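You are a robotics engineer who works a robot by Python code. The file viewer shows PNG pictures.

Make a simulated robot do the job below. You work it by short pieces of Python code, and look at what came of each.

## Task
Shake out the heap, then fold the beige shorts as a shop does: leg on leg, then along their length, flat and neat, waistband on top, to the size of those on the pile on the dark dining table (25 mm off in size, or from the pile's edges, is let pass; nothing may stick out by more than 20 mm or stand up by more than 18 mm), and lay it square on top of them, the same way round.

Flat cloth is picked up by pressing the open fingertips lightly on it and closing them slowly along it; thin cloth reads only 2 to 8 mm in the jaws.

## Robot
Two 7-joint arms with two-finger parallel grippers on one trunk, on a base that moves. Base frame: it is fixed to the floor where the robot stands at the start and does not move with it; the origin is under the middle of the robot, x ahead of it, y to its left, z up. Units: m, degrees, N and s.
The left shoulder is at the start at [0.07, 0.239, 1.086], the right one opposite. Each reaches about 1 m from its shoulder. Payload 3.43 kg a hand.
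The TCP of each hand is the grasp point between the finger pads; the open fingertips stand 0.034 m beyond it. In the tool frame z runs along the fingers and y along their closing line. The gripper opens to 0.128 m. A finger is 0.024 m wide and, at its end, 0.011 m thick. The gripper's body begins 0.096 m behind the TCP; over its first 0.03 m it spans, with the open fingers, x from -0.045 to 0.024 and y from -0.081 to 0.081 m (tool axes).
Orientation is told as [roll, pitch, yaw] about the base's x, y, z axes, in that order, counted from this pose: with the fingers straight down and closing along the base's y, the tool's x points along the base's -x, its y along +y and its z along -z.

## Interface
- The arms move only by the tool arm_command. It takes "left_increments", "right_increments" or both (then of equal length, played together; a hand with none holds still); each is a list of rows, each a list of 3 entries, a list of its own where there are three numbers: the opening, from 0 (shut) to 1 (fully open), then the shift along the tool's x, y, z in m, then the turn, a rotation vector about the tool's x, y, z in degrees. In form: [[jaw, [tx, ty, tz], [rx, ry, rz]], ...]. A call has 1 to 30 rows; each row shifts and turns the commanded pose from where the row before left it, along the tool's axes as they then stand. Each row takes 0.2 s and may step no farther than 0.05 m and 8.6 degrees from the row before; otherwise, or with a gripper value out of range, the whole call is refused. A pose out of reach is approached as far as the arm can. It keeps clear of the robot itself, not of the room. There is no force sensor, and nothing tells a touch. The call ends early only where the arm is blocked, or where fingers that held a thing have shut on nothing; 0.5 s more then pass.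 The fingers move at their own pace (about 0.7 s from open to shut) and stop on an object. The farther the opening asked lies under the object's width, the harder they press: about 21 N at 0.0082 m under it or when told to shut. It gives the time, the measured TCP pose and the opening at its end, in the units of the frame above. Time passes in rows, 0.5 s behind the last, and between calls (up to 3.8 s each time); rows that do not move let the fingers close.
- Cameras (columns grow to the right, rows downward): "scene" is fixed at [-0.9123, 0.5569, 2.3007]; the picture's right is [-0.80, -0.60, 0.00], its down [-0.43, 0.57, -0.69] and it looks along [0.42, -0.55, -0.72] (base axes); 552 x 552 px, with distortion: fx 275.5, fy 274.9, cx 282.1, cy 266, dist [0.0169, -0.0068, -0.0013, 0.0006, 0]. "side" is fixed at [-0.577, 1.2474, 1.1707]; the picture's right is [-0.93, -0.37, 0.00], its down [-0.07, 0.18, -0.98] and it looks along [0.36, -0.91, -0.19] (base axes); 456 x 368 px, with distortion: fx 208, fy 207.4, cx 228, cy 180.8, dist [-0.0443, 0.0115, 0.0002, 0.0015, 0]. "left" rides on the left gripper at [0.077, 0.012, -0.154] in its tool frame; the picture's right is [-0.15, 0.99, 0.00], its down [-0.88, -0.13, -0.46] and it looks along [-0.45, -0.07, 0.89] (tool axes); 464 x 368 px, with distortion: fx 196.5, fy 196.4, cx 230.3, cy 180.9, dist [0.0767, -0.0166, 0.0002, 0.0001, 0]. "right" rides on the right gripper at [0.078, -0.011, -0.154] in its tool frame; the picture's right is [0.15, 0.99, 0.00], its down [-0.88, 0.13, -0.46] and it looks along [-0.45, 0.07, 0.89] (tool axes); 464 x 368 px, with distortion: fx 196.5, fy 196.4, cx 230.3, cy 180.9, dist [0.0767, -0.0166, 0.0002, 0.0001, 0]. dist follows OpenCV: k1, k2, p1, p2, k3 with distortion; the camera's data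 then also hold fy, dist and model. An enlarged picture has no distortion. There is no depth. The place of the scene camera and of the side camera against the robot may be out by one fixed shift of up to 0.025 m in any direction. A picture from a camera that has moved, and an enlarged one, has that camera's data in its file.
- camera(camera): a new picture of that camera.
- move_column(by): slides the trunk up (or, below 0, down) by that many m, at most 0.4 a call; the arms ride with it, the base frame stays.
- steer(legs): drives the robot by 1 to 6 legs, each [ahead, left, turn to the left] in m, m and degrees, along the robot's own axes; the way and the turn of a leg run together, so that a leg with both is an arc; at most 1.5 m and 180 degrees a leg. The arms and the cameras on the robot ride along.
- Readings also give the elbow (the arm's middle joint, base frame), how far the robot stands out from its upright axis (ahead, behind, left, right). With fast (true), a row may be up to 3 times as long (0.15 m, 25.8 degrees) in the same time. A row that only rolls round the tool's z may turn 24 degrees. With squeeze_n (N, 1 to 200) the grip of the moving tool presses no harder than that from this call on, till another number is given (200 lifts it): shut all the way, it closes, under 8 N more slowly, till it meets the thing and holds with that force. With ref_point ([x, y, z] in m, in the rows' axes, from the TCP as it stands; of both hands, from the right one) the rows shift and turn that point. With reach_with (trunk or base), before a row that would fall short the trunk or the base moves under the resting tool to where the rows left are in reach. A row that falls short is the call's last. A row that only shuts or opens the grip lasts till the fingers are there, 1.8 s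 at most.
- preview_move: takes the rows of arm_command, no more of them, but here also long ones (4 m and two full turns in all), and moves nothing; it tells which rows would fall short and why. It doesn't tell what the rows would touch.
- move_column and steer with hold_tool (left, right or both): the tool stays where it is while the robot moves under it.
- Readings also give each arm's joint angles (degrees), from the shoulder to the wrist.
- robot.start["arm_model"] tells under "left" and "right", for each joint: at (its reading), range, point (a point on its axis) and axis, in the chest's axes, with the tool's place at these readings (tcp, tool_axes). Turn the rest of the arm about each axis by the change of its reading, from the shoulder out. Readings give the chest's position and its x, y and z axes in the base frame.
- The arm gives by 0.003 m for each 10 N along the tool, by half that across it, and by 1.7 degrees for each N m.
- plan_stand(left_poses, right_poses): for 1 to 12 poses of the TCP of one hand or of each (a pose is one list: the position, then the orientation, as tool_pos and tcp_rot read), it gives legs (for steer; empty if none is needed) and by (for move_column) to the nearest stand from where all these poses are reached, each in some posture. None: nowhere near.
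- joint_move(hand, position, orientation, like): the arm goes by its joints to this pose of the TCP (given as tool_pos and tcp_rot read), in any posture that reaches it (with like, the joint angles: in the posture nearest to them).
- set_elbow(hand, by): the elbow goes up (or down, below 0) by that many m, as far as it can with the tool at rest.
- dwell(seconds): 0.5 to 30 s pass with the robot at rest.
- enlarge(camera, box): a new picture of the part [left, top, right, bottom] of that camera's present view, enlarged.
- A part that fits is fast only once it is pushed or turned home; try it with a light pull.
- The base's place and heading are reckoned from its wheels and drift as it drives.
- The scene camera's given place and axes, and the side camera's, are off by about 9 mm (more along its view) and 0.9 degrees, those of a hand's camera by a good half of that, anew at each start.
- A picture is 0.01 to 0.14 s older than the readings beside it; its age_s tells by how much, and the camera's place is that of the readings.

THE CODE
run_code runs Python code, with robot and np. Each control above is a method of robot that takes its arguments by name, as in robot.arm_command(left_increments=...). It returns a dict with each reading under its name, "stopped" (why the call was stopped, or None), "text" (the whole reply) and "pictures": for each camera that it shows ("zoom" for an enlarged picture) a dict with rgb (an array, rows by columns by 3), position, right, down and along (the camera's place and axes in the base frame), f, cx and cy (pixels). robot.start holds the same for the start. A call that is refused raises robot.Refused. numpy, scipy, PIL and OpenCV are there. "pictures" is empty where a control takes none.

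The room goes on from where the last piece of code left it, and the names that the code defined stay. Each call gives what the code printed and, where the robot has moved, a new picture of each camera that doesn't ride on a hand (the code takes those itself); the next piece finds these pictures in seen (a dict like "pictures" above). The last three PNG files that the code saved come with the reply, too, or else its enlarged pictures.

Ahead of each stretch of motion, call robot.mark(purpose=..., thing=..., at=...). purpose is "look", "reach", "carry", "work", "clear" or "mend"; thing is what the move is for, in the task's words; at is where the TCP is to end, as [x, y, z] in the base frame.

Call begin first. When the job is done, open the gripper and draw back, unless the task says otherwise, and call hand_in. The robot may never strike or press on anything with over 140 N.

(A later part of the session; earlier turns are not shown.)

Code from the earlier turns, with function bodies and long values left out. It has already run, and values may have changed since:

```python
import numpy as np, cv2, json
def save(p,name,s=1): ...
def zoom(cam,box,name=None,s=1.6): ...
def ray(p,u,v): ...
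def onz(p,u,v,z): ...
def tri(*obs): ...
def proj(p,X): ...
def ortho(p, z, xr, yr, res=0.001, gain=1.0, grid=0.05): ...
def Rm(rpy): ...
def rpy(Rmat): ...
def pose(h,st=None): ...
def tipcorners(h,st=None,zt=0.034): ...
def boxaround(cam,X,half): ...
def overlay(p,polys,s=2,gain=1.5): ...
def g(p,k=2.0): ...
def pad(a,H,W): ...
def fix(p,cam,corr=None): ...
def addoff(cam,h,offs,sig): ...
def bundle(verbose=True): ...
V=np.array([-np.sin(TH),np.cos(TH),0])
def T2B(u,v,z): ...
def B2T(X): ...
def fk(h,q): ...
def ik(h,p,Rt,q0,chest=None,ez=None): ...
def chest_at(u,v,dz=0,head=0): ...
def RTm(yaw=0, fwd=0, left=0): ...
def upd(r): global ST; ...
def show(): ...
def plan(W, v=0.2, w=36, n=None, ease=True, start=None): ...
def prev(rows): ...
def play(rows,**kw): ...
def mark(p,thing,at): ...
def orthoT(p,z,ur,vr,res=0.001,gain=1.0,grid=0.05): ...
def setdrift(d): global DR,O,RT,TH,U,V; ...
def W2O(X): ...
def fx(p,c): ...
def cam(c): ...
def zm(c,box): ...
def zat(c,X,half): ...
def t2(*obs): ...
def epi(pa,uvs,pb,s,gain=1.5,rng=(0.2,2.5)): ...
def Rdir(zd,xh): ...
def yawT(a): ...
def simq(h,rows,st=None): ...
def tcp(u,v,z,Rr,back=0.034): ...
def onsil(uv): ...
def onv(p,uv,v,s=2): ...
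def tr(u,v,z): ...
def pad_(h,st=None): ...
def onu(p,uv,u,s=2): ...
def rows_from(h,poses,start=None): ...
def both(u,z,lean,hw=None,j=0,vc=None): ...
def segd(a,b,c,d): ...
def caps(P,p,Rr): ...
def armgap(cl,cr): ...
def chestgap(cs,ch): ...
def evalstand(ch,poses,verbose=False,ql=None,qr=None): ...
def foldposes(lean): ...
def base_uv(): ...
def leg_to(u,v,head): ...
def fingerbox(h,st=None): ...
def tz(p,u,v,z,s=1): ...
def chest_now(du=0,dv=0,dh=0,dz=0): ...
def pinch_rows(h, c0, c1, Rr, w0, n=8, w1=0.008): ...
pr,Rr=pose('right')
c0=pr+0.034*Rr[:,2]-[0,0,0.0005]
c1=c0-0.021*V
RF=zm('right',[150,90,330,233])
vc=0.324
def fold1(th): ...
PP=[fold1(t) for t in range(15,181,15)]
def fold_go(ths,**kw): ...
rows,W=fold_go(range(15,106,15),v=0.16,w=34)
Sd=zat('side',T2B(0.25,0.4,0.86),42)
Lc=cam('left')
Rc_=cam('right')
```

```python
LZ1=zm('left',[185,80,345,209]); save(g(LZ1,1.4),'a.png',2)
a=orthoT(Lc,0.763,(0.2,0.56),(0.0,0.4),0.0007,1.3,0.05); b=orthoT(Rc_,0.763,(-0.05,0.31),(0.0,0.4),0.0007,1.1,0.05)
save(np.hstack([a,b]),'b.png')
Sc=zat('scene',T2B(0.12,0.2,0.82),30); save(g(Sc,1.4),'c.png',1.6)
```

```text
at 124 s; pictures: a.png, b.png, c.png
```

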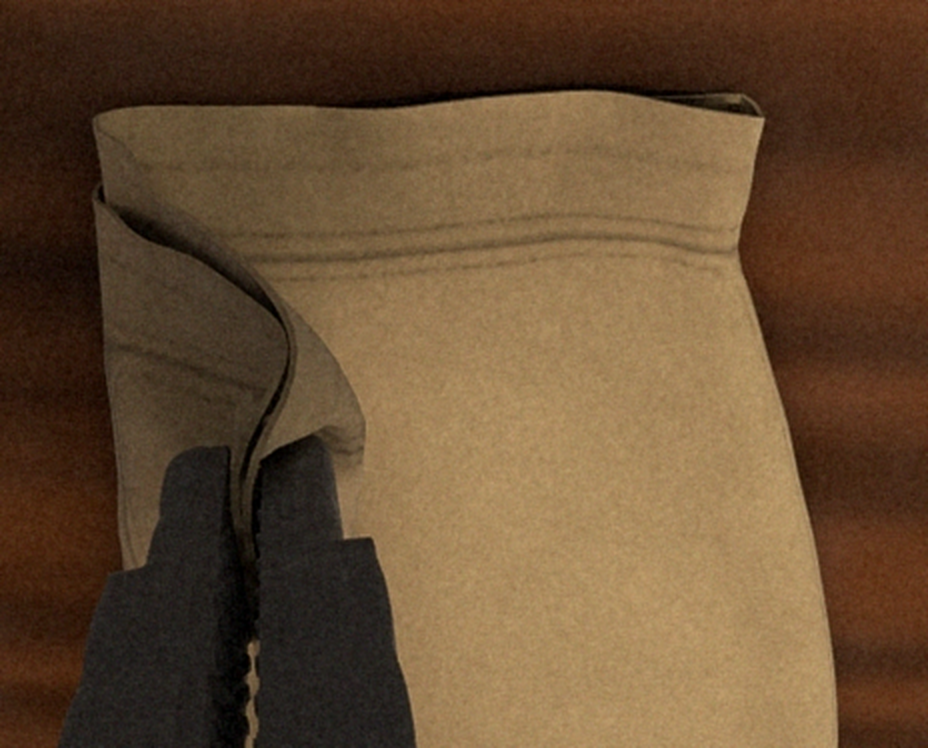

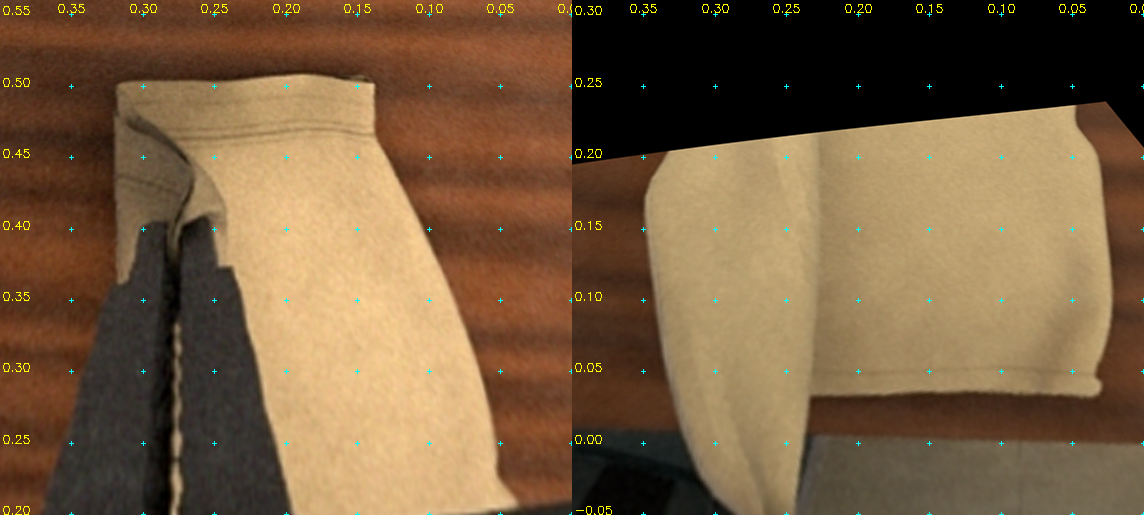

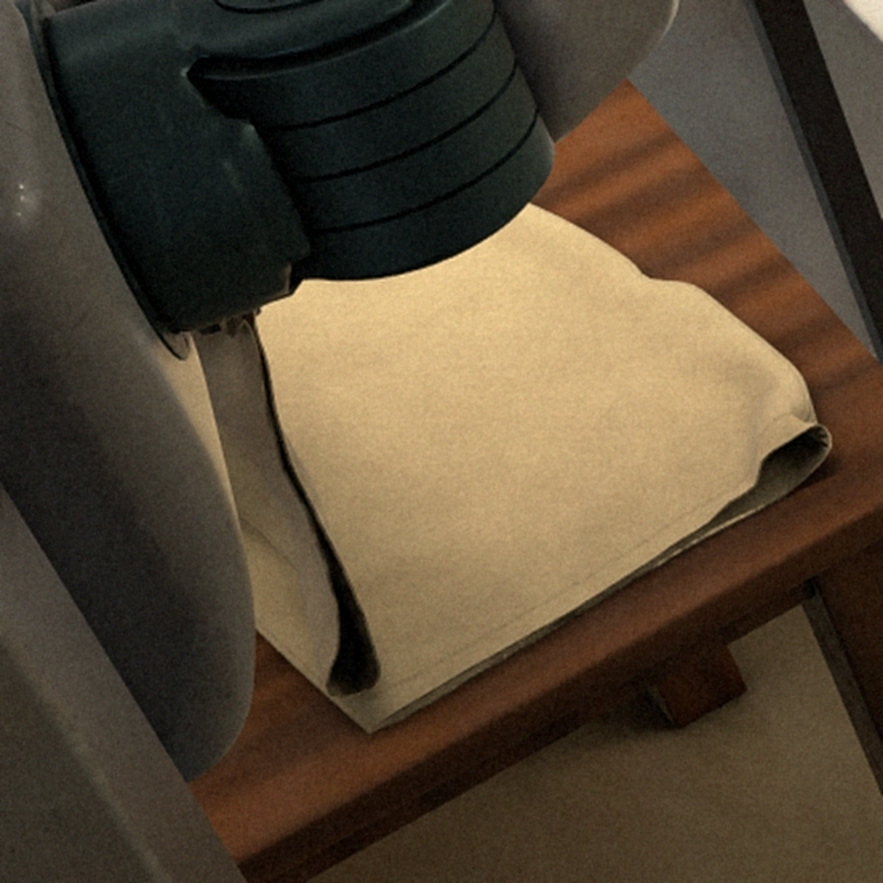

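```python
def f1(s,vl,zl,vr,zr,ul=None):
    sn=np.sin(np.pi*s)
    Rl=RTm(90+170*s, 2-10*sn+20*s**3, -6*s**2); Rr=RTm(-179.9,-12*sn**2,25*max(0,(s-0.35)/0.65))
    return (tcp(ul or 0.4705-0.012*sn,vl,zl,Rl),Rl,0),(tcp(0.0696,vr,zr,Rr),Rr,0)
PP=[f1(0.62,0.27,0.892,0.247,0.955),f1(0.72,0.24,0.865,0.205,0.905),f1(0.84,0.20,0.83,0.145,0.85),f1(0.94,0.17,0.80,0.095,0.805)]
W={'left':[p[0] for p in PP],'right':[p[1] for p in PP]}
rows=plan(W,v=0.11,w=30); r=prev(rows)
if 'every row is in reach' in r['text']:
    play(rows); show()
    Sd=zat('side',T2B(0.3,0.3,0.8),28); save(g(Sd,1.5),'a.png',2.2)
    Lc=cam('left'); Rc_=cam('right'); save(np.hstack([g(Lc,1.5),g(Rc_,1.1)]),'b.png',1.5)
    Sc=zat('scene',T2B(0.12,0.2,0.80),30); save(g(Sc,1.4),'c.png',1.6)
```

```text
13 rows; every row is in reach
left uvz [0.4587 0.1719 0.8335] xyz [0.934, -0.0667, 0.8335] [17.5, 0.6, -121.1] w 0.0044 q [82.2, -9.4, -121.6, 52.4, -95.7, 53.2, 156.4]
right uvz [0.0688 0.0836 0.8365] xyz [0.5343, -0.0741, 0.8365] [-22.6, -0.4, 168.3] w 0.0036 q [52.6, 70.1, -87.5, 123.7, -100.4, 56.5, 34.7]
t 128.2 base [0.3333, 0.3609, -26.9] chest [0.3328, 0.3543, 1.2899] stopped None
at 128 s; pictures: scene, side, a.png, b.png, c.png
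```

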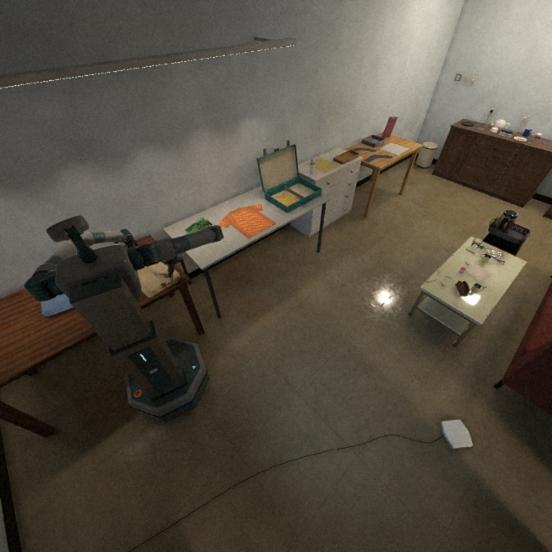

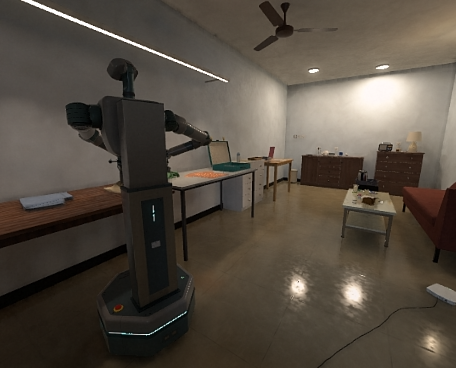

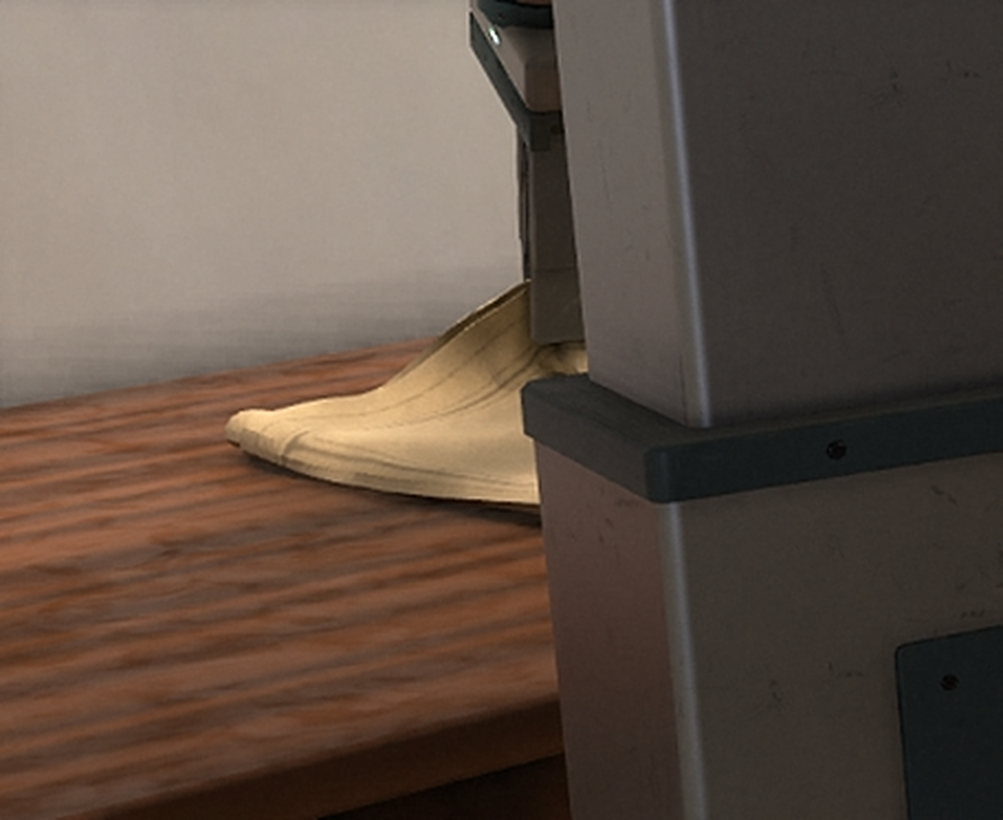

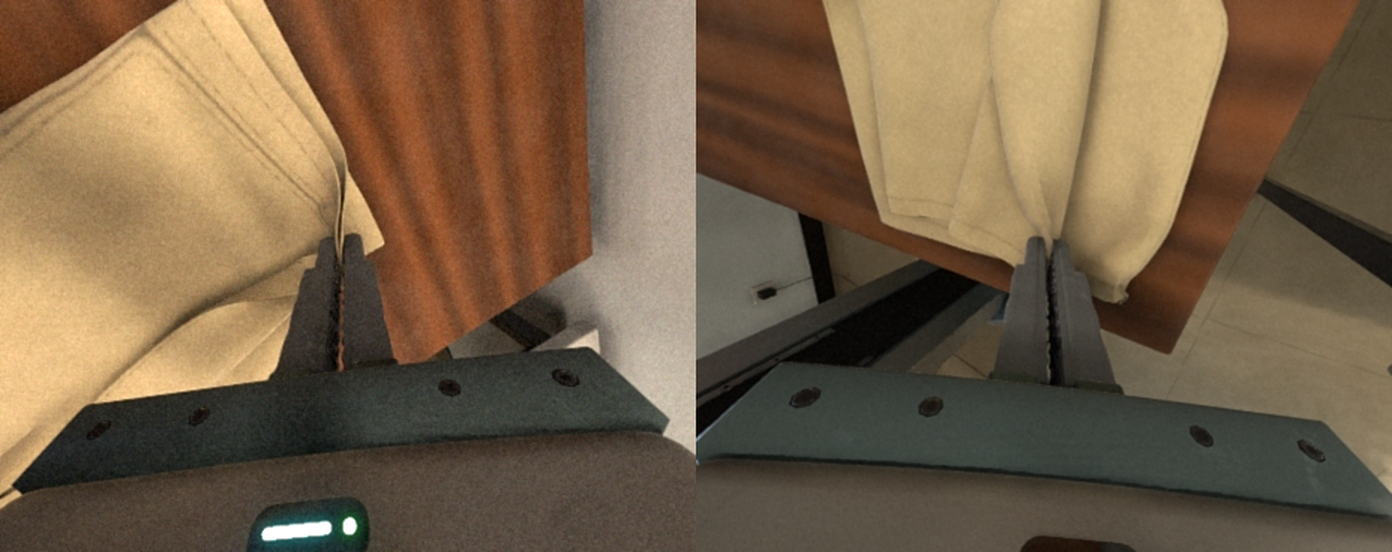

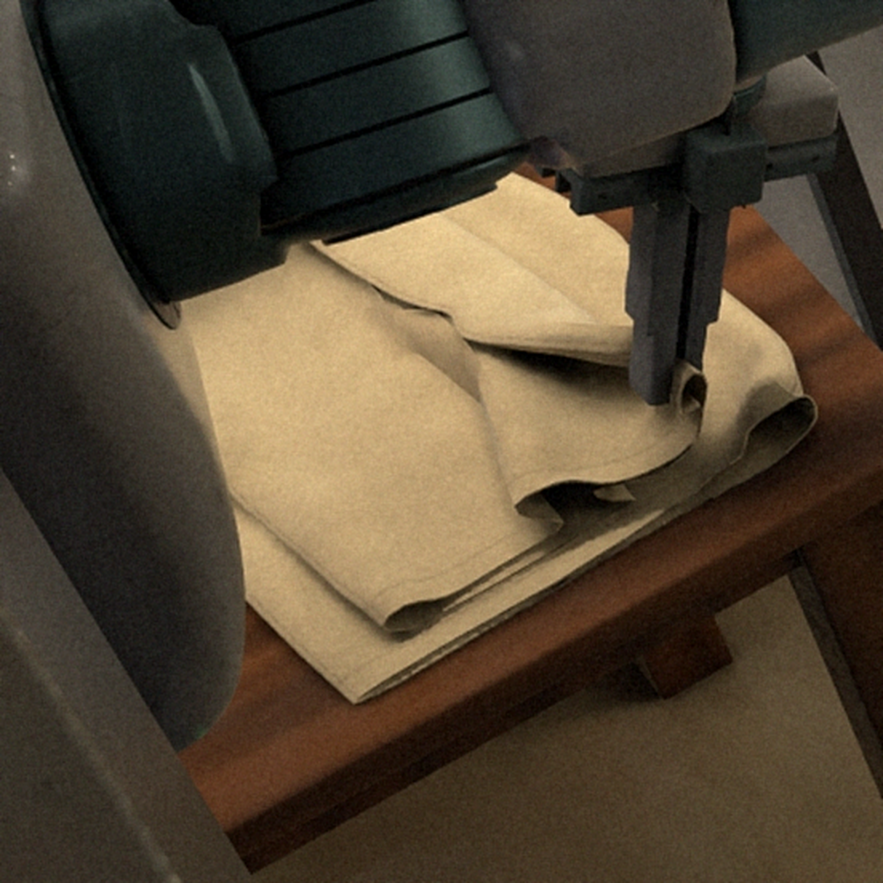

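```python
a=orthoT(Lc,0.768,(-0.02,0.56),(-0.02,0.38),0.0007,1.3,0.05); b=orthoT(Rc_,0.768,(-0.02,0.56),(-0.02,0.38),0.0007,1.1,0.05)
save(np.hstack([a,b]),'a.png')
RF=zm('right',[70,0,370,240]); save(g(RF,1.2),'b.png',2.2)
LF=zm('left',[0,20,300,330]); save(g(LF,1.3),'c.png',2.2)
```

```text
at 128 s; pictures: a.png, b.png, c.png
```

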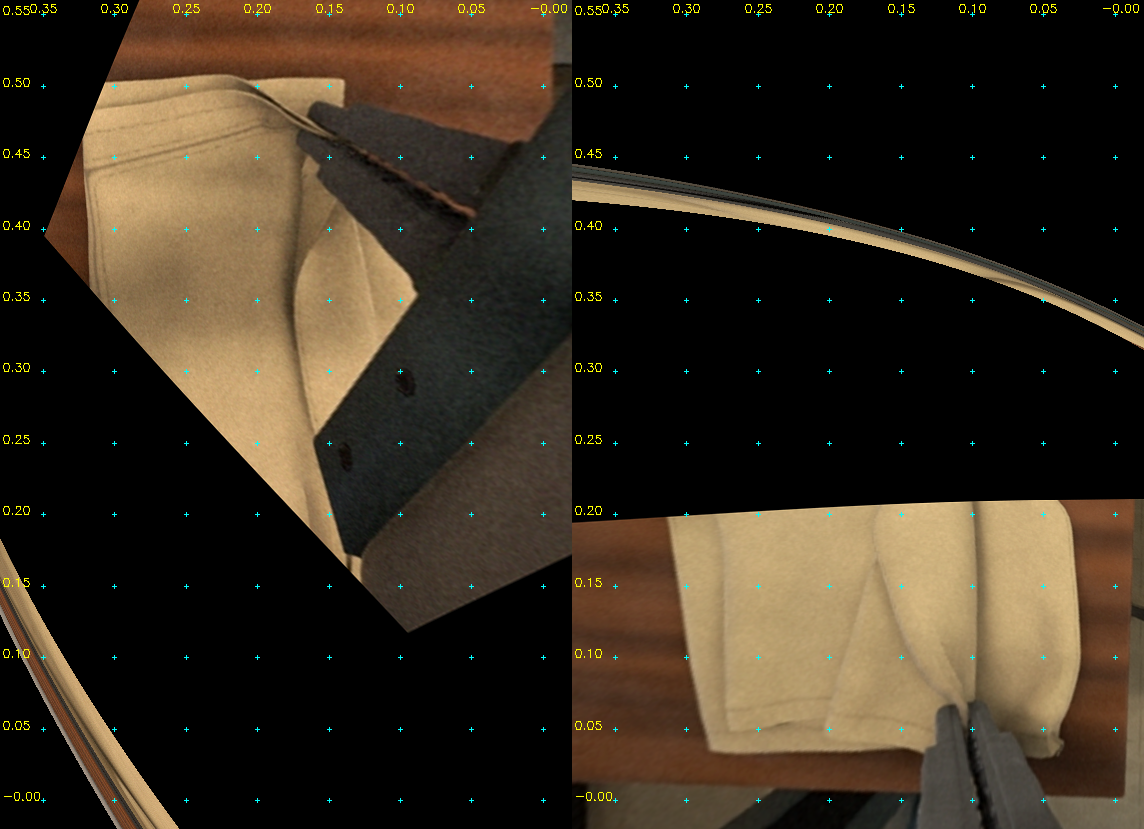

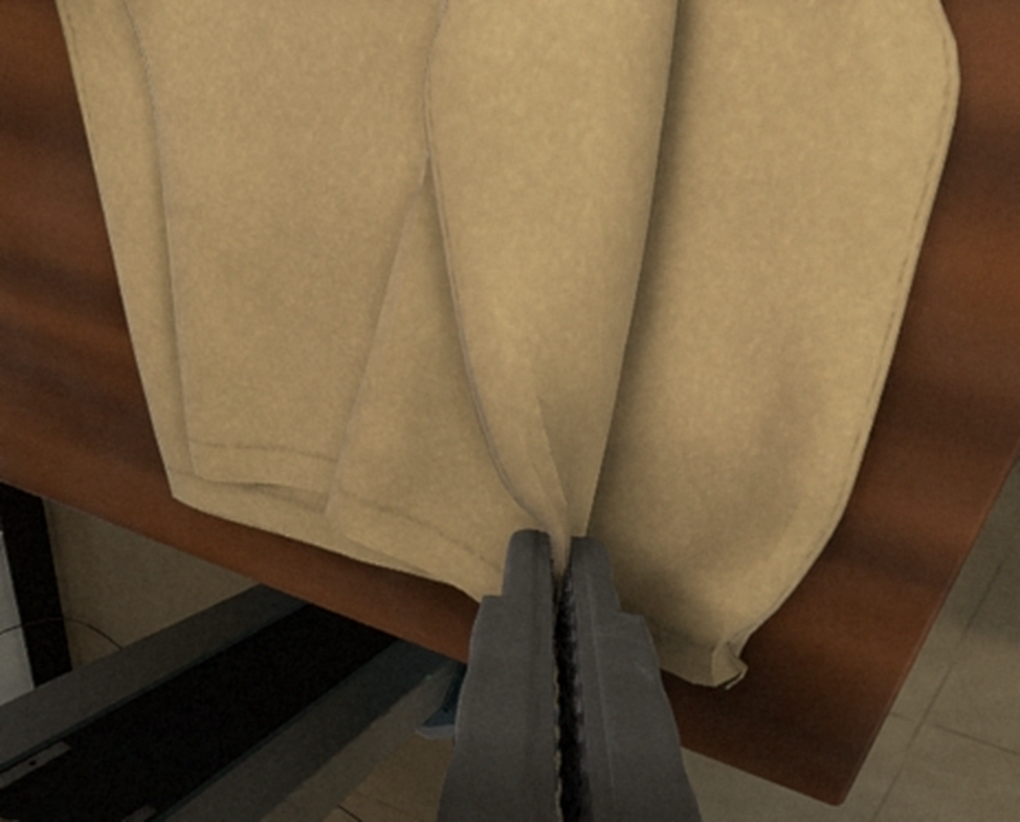

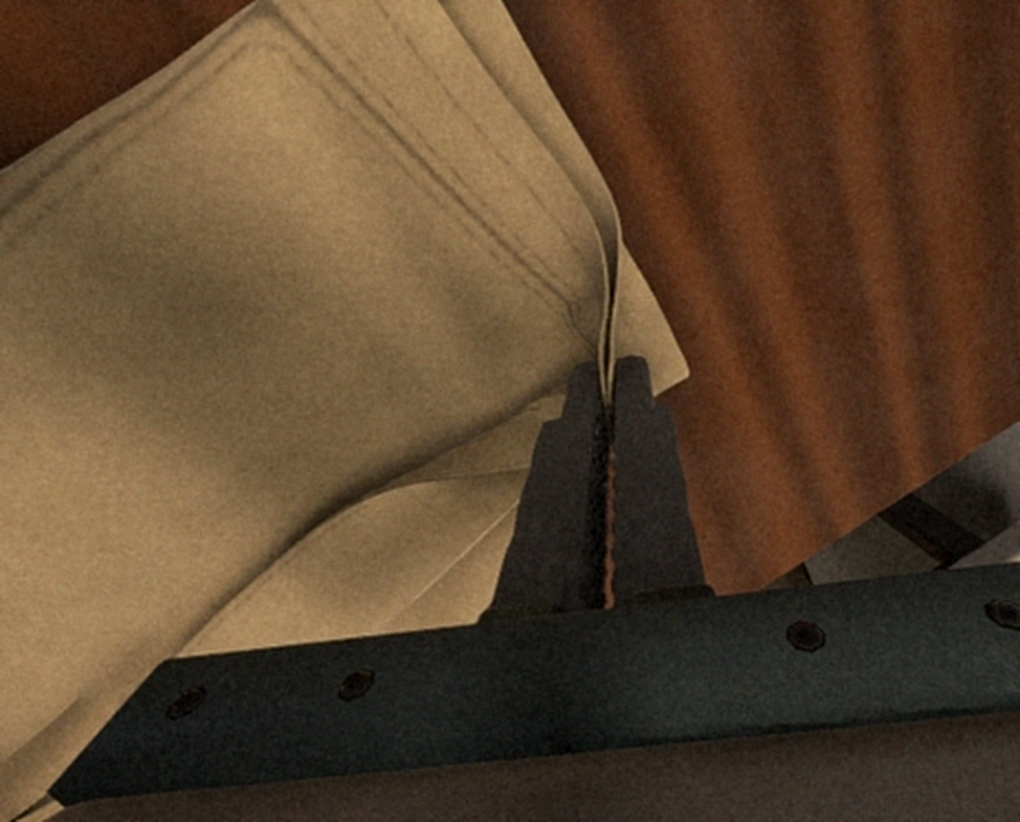

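```python
PP=[f1(0.82,0.215,0.835,0.17,0.885),f1(0.68,0.28,0.868,0.265,0.965),f1(0.56,0.345,0.868,0.35,0.98),f1(0.56,0.345,0.858,0.352,0.965)]
W={'left':[p[0] for p in PP],'right':[p[1] for p in PP]}
rows=plan(W,v=0.14,w=32); r=prev(rows)
if 'every row is in reach' in r['text']:
    mark('mend','beige shorts',W['right'][-1][0]); play(rows); show()
    Sd=zat('side',T2B(0.3,0.36,0.82),28); save(g(Sd,1.5),'a.png',2.2)
    Lc=cam('left'); Rc_=cam('right'); save(np.hstack([g(Lc,1.5),g(Rc_,1.1)]),'b.png',1.5)
    Sc=zat('scene',T2B(0.12,0.2,0.80),30); save(g(Sc,1.4),'c.png',1.6)
```

```text
14 rows; every row is in reach
left uvz [0.4613 0.3467 0.8919] xyz [0.972, 0.104, 0.8919] [1.8, -4.4, 173.2] w 0.0043 q [86.7, 13.9, -111.5, 69.4, -80.0, 67.3, 73.2]
right uvz [0.0762 0.3474 0.9986] xyz [0.5951, 0.1827, 0.9986] [-8.7, -11.8, 170.2] w 0.0036 q [74.9, 23.4, -86.3, 136.8, -90.8, 88.7, 96.8]
t 131.4 base [0.3333, 0.3609, -26.9] chest [0.3349, 0.3558, 1.2897] stopped None
at 132 s; pictures: scene, side, a.png, b.png, c.png
```

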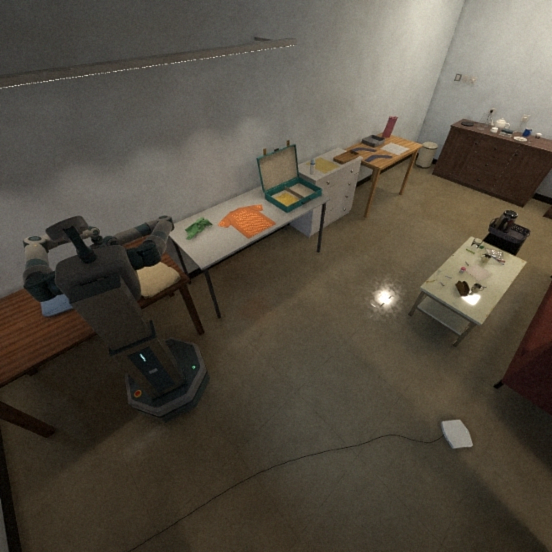

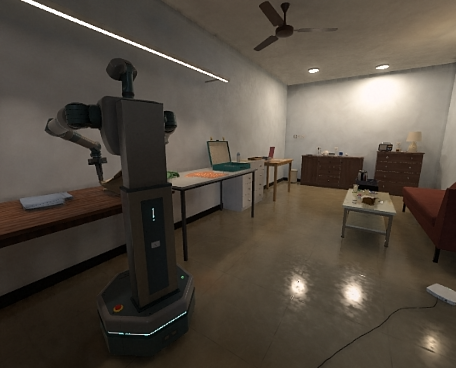

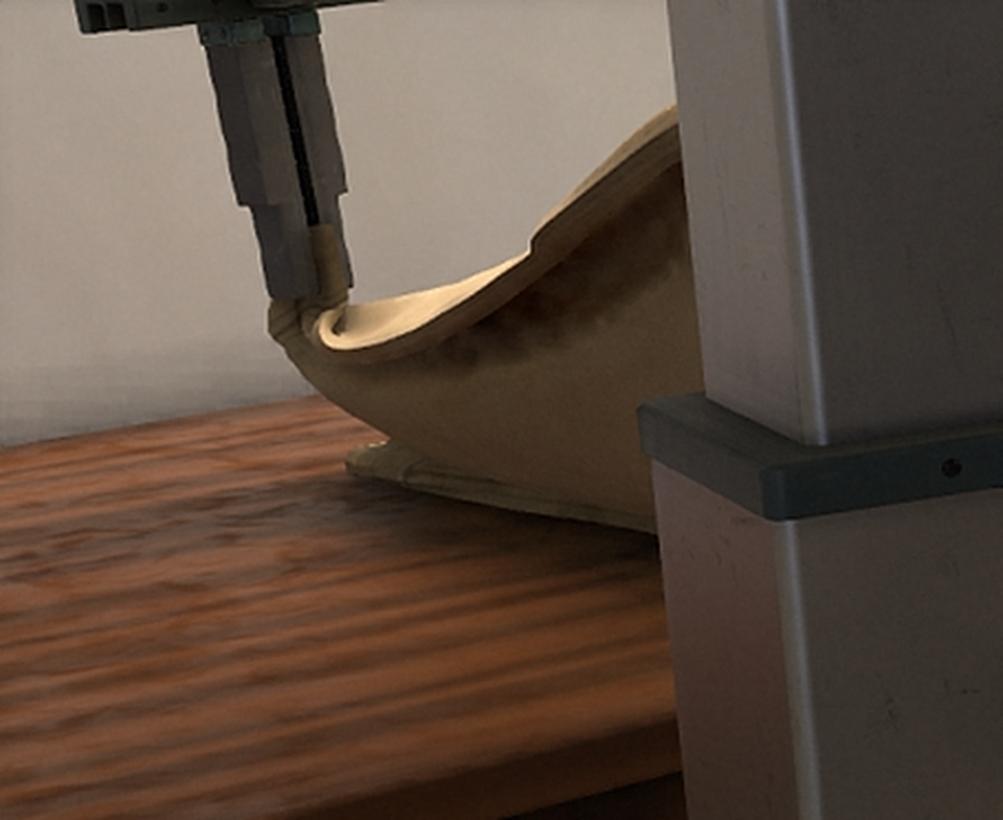

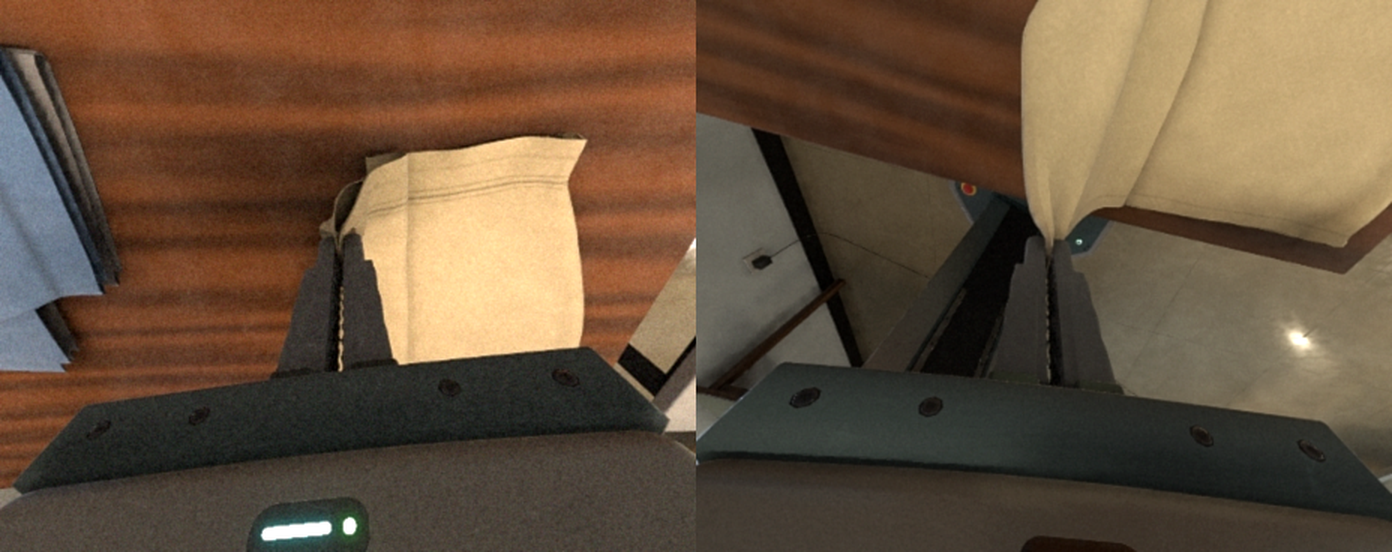

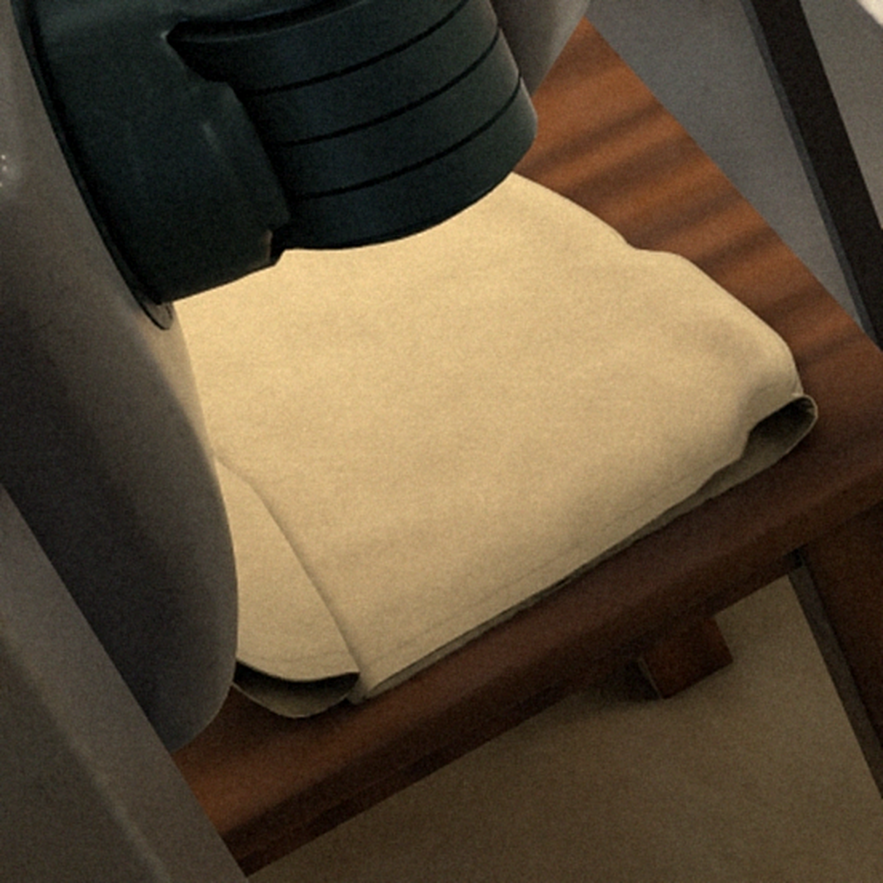

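```python
def f1(s,vl,zl,vr,zr,ul=None,ur=0.0696):
    sn=np.sin(np.pi*s)
    Rl=RTm(90+170*s, 2-10*sn+20*s**3, -6*s**2); Rr=RTm(-179.9,-12*sn**2,25*max(0,(s-0.35)/0.65))
    return (tcp(ul or 0.4705-0.008*sn,vl,zl,Rl),Rl,0),(tcp(ur,vr,zr,Rr),Rr,0)
PP=[f1(0.45,0.39,0.885,0.41,0.975),f1(0.33,0.435,0.865,0.475,0.942)]
W={'left':[p[0] for p in PP],'right':[p[1] for p in PP]}
rows=plan(W,v=0.12,w=30); r=prev(rows)
if 'every row is in reach' in r['text']:
    mark('mend','beige shorts',W['right'][-1][0]); play(rows); show()
    Sd=zat('side',T2B(0.3,0.40,0.82),28); save(g(Sd,1.8),'a.png',2.2)
    Lc=cam('left'); Rc_=cam('right'); save(np.hstack([g(Lc,1.5),g(Rc_,1.1)]),'b.png',1.5)
    Sc=zat('scene',T2B(0.12,0.2,0.80),30); save(g(Sc,1.4),'c.png',1.6)
```

```text
8 rows; every row is in reach
left uvz [0.4666 0.4363 0.8984] xyz [0.9954, 0.1906, 0.8984] [3.7, -4.8, 134.1] w 0.0043 q [87.6, 23.8, -111.3, 76.6, -81.0, 69.7, 31.5]
right uvz [0.0744 0.4739 0.9744] xyz [0.619, 0.307, 0.9744] [0.4, -8.5, 168.5] w 0.0036 q [75.6, -1.5, -93.3, 125.2, -95.6, 93.3, 111.8]
t 135.3 base [0.3333, 0.3609, -26.9] chest [0.3353, 0.3574, 1.2904] stopped None
at 135 s; pictures: scene, side, a.png, b.png, c.png
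```

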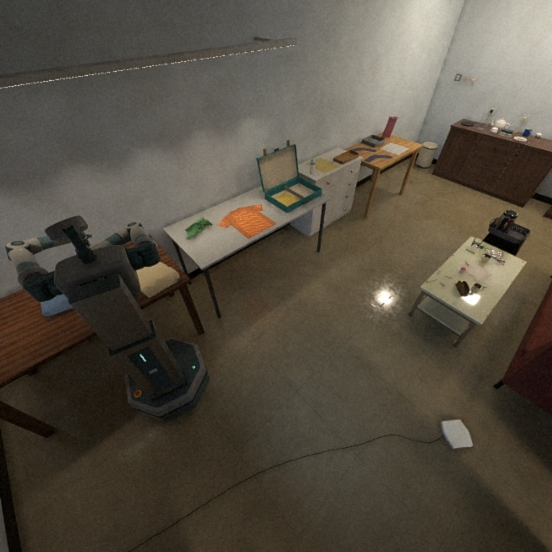

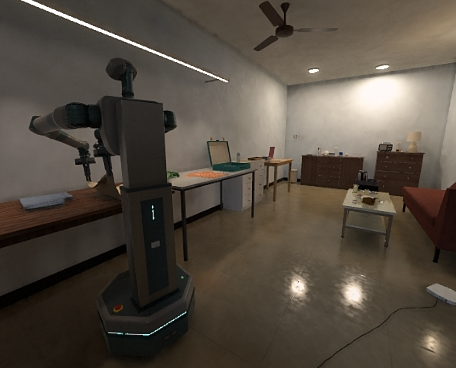

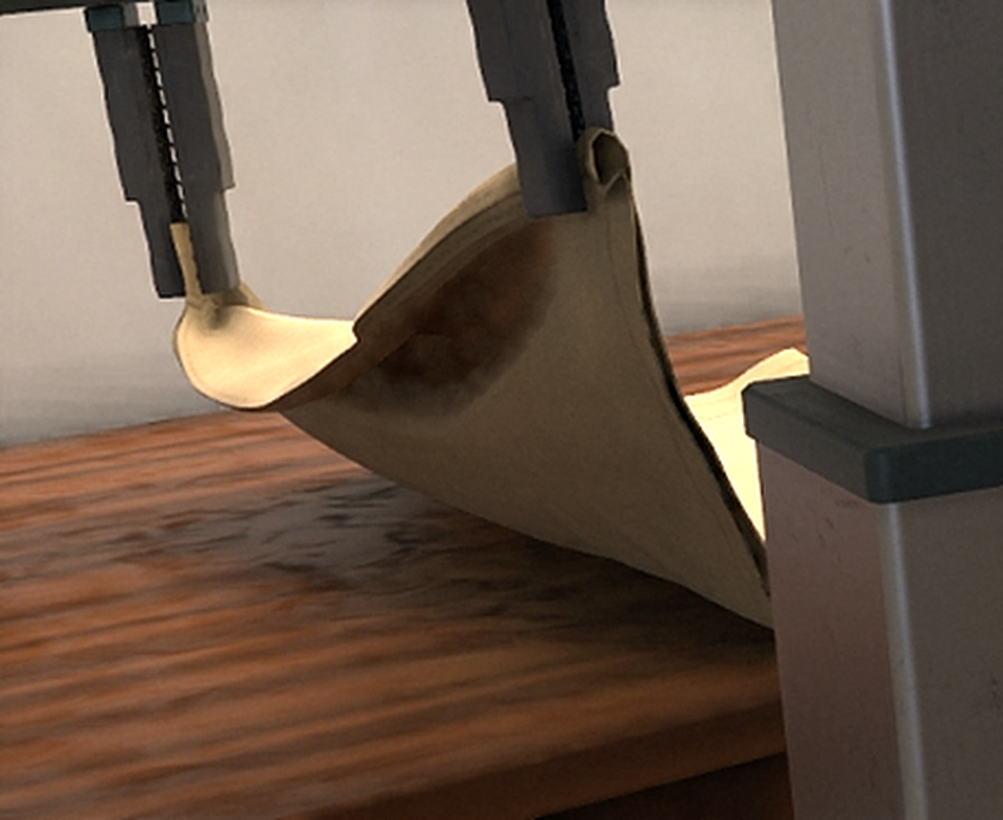

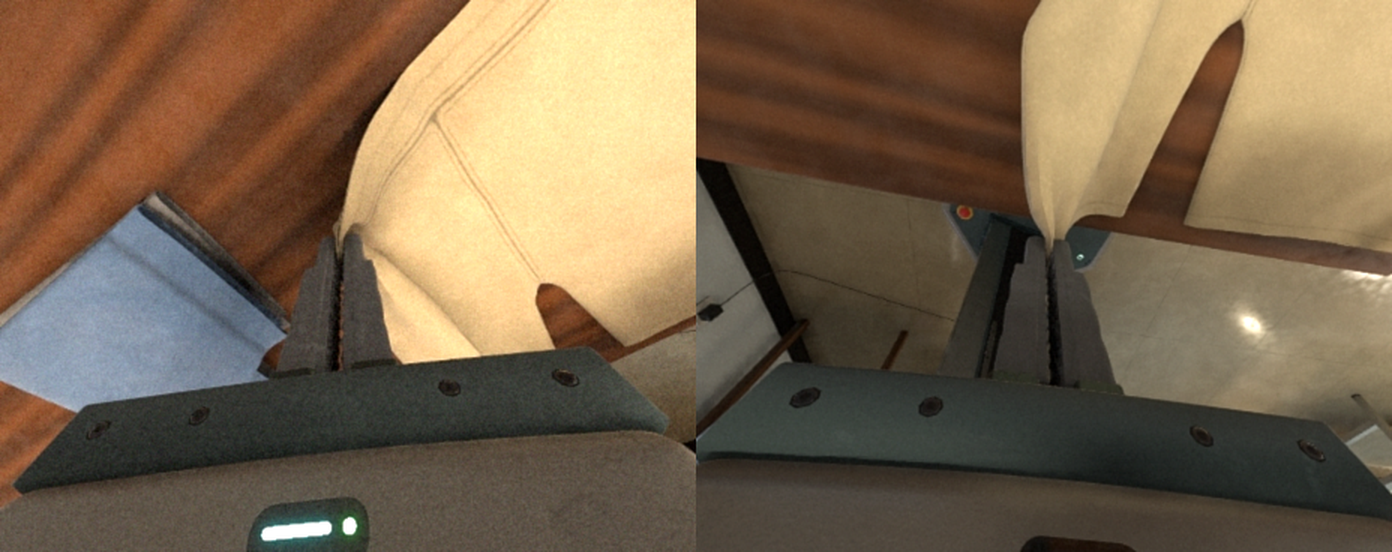

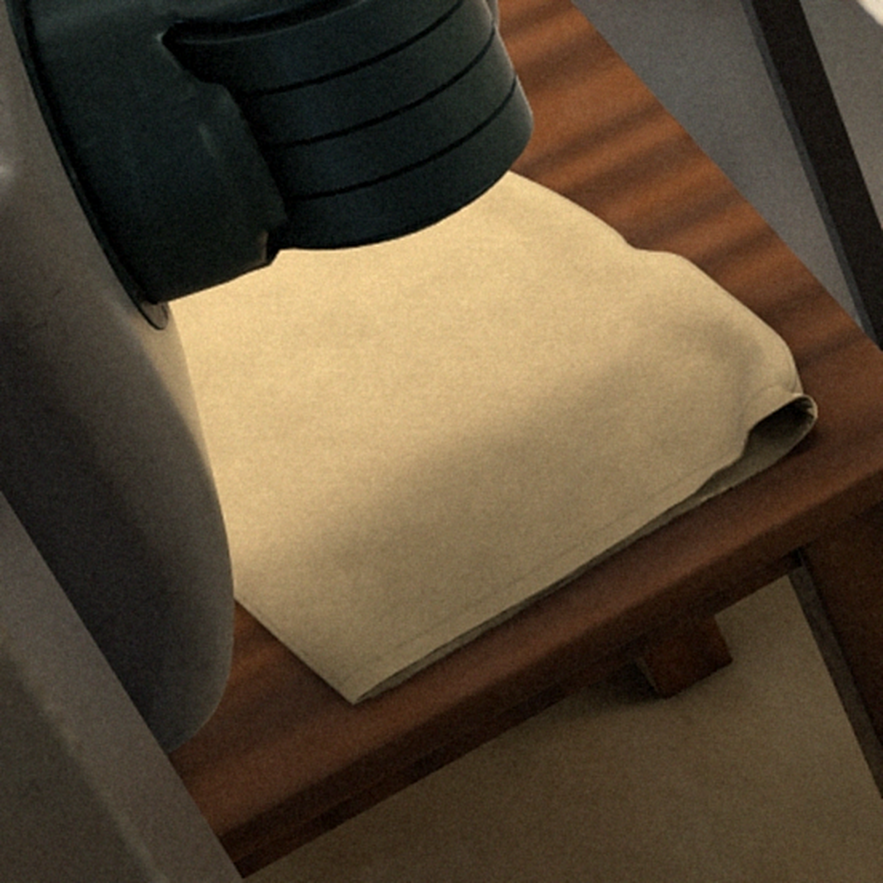

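```python
print('T',tz(Lc,436,117,0.765,1.5),'crotch',tz(Lc,545,284,0.762,1.5),tz(Rc_,1242-696,20,0.762,1.5),'R inner',tz(Rc_,1185-696,224,0.765,1.5),'L inner',tz(Rc_,1123-696,216,0.765,1.5))
PP=[f1(0.42,0.40,0.872,0.42,0.975),f1(0.50,0.365,0.876,0.365,0.992),f1(0.58,0.335,0.862,0.335,0.955),f1(0.70,0.28,0.84,0.26,0.90)]
W={'left':[p[0] for p in PP],'right':[p[1] for p in PP]}
rows=plan(W,v=0.11,w=30); r=prev(rows)
if 'every row is in reach' in r['text']:
    mark('work','beige shorts',fold1(180)[1][0]); play(rows); show()
    Sd=zat('side',T2B(0.3,0.36,0.80),28); save(g(Sd,1.6),'a.png',2.2)
    Lc=cam('left'); Rc_=cam('right'); save(np.hstack([g(Lc,1.5),g(Rc_,1.1)]),'b.png',1.5)
    Sc=zat('scene',T2B(0.12,0.2,0.80),30); save(g(Sc,1.4),'c.png',1.6)
```

```text
T [0.4604 0.3238 0.765 ] crotch [0.2178 0.3253 0.762 ] [0.2219 0.3261 0.762 ] R inner [0.0345 0.2898 0.765 ] L inner [0.0337 0.369  0.765 ]
14 rows; every row is in reach
left uvz [0.4645 0.2804 0.8749] xyz [0.9617, 0.0384, 0.8749] [3.0, -0.6, -162.7] w 0.0043 q [85.3, 5.3, -113.5, 61.9, -82.6, 63.5, 100.2]
right uvz [0.074  0.2528 0.9328] xyz [0.5737, 0.0905, 0.9328] [-13.7, -7.6, 170.0] w 0.0036 q [66.5, 43.7, -88.9, 138.8, -102.6, 81.0, 78.0]
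t 139.5 base [0.3333, 0.3609, -26.9] chest [0.3342, 0.3554, 1.2908] stopped None
at 140 s; pictures: scene, side, a.png, b.png, c.png
```

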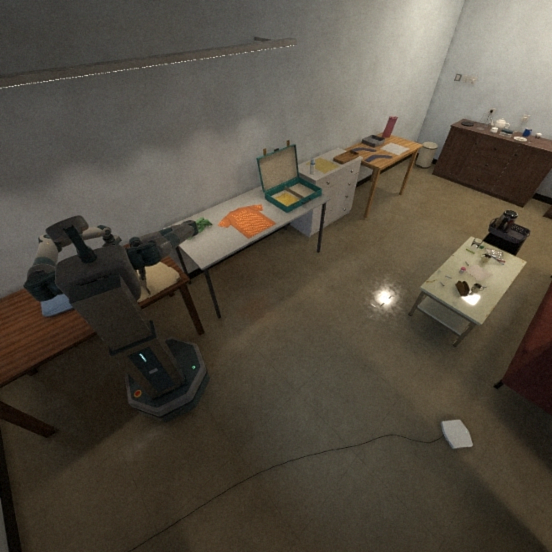

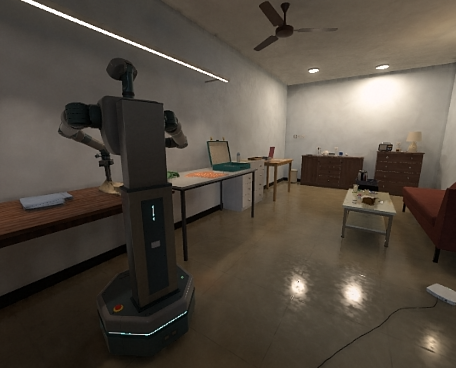

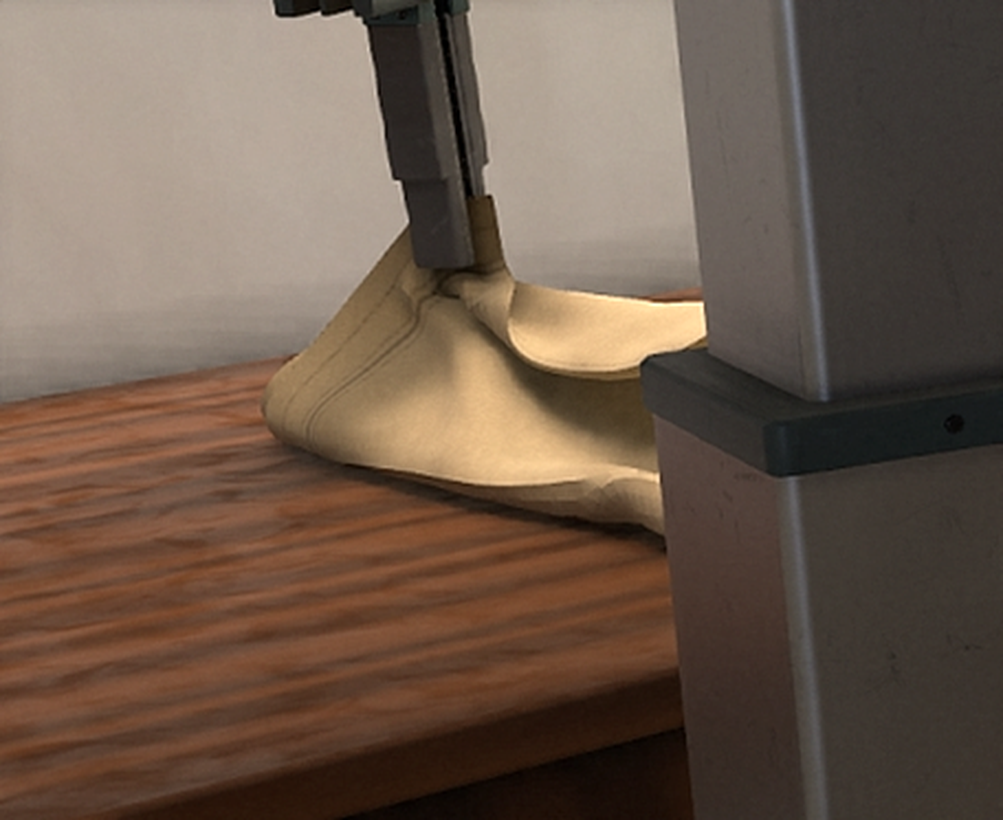

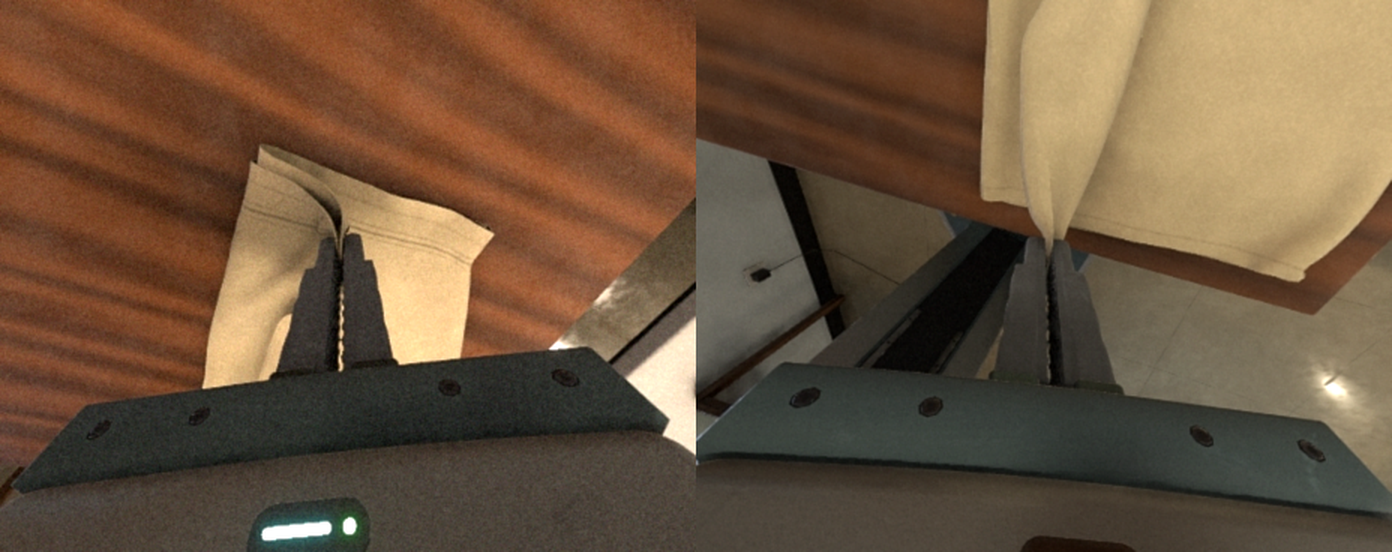

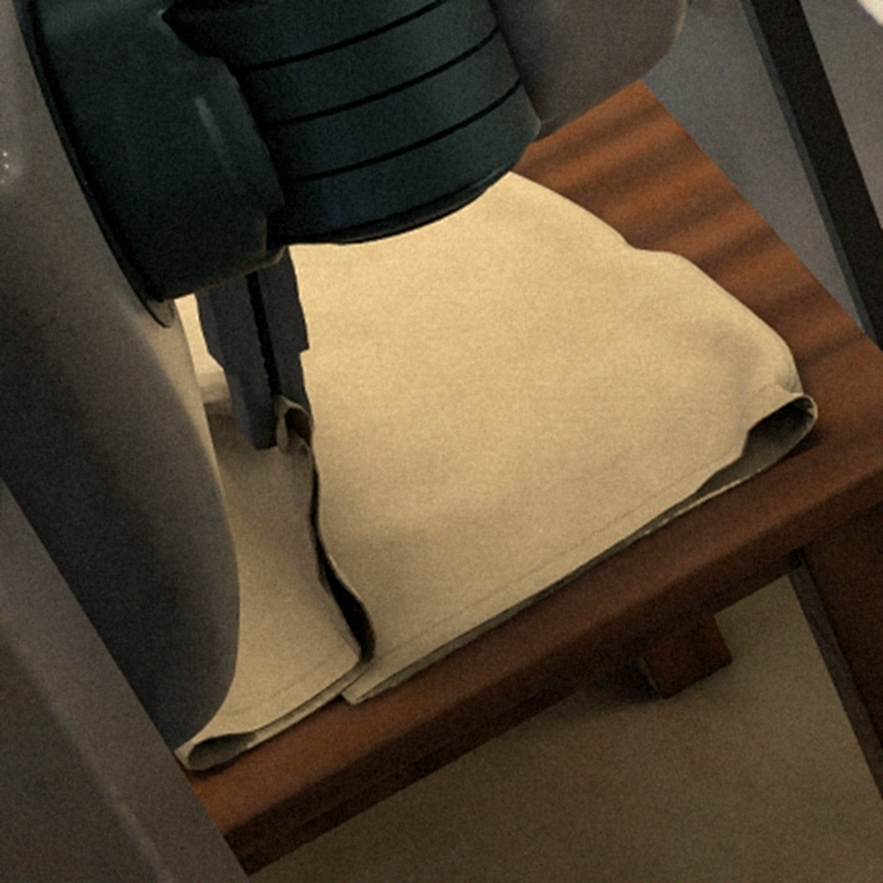

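```python
PP=[f1(0.82,0.225,0.82,0.175,0.855),f1(0.93,0.18,0.80,0.11,0.812),f1(1.0,0.163,0.786,0.083,0.788)]
W={'left':[p[0] for p in PP],'right':[p[1] for p in PP]}
rows=plan(W,v=0.09,w=28); r=prev(rows)
if 'every row is in reach' in r['text']:
    play(rows); show()
    Lc=cam('left'); Rc_=cam('right')
    a=orthoT(Lc,0.768,(-0.02,0.56),(-0.02,0.38),0.0007,1.3,0.05); b=orthoT(Rc_,0.768,(-0.02,0.56),(-0.02,0.38),0.0007,1.1,0.05)
    save(np.hstack([a,b]),'a.png')
    Sd=zat('side',T2B(0.35,0.32,0.79),22); save(g(Sd,1.4),'b.png',2.2)
    Sc=zat('scene',T2B(0.12,0.2,0.80),30); save(g(Sc,1.4),'c.png',1.6)
```

```text
14 rows; every row is in reach
left uvz [0.4583 0.1661 0.8172] xyz [0.9325, -0.0723, 0.8172] [22.5, -2.2, -110.7] w 0.0046 q [76.7, -8.5, -113.8, 53.3, -112.6, 57.1, 172.7]
right uvz [0.0696 0.0686 0.8186] xyz [0.5321, -0.0889, 0.8186] [-25.2, -0.1, 168.8] w 0.0036 q [53.3, 70.6, -90.7, 118.9, -95.1, 52.2, 26.4]
t 142.9 base [0.3333, 0.3609, -26.9] chest [0.3327, 0.3544, 1.2895] stopped None
at 144 s; pictures: scene, side, a.png, b.png, c.png
```

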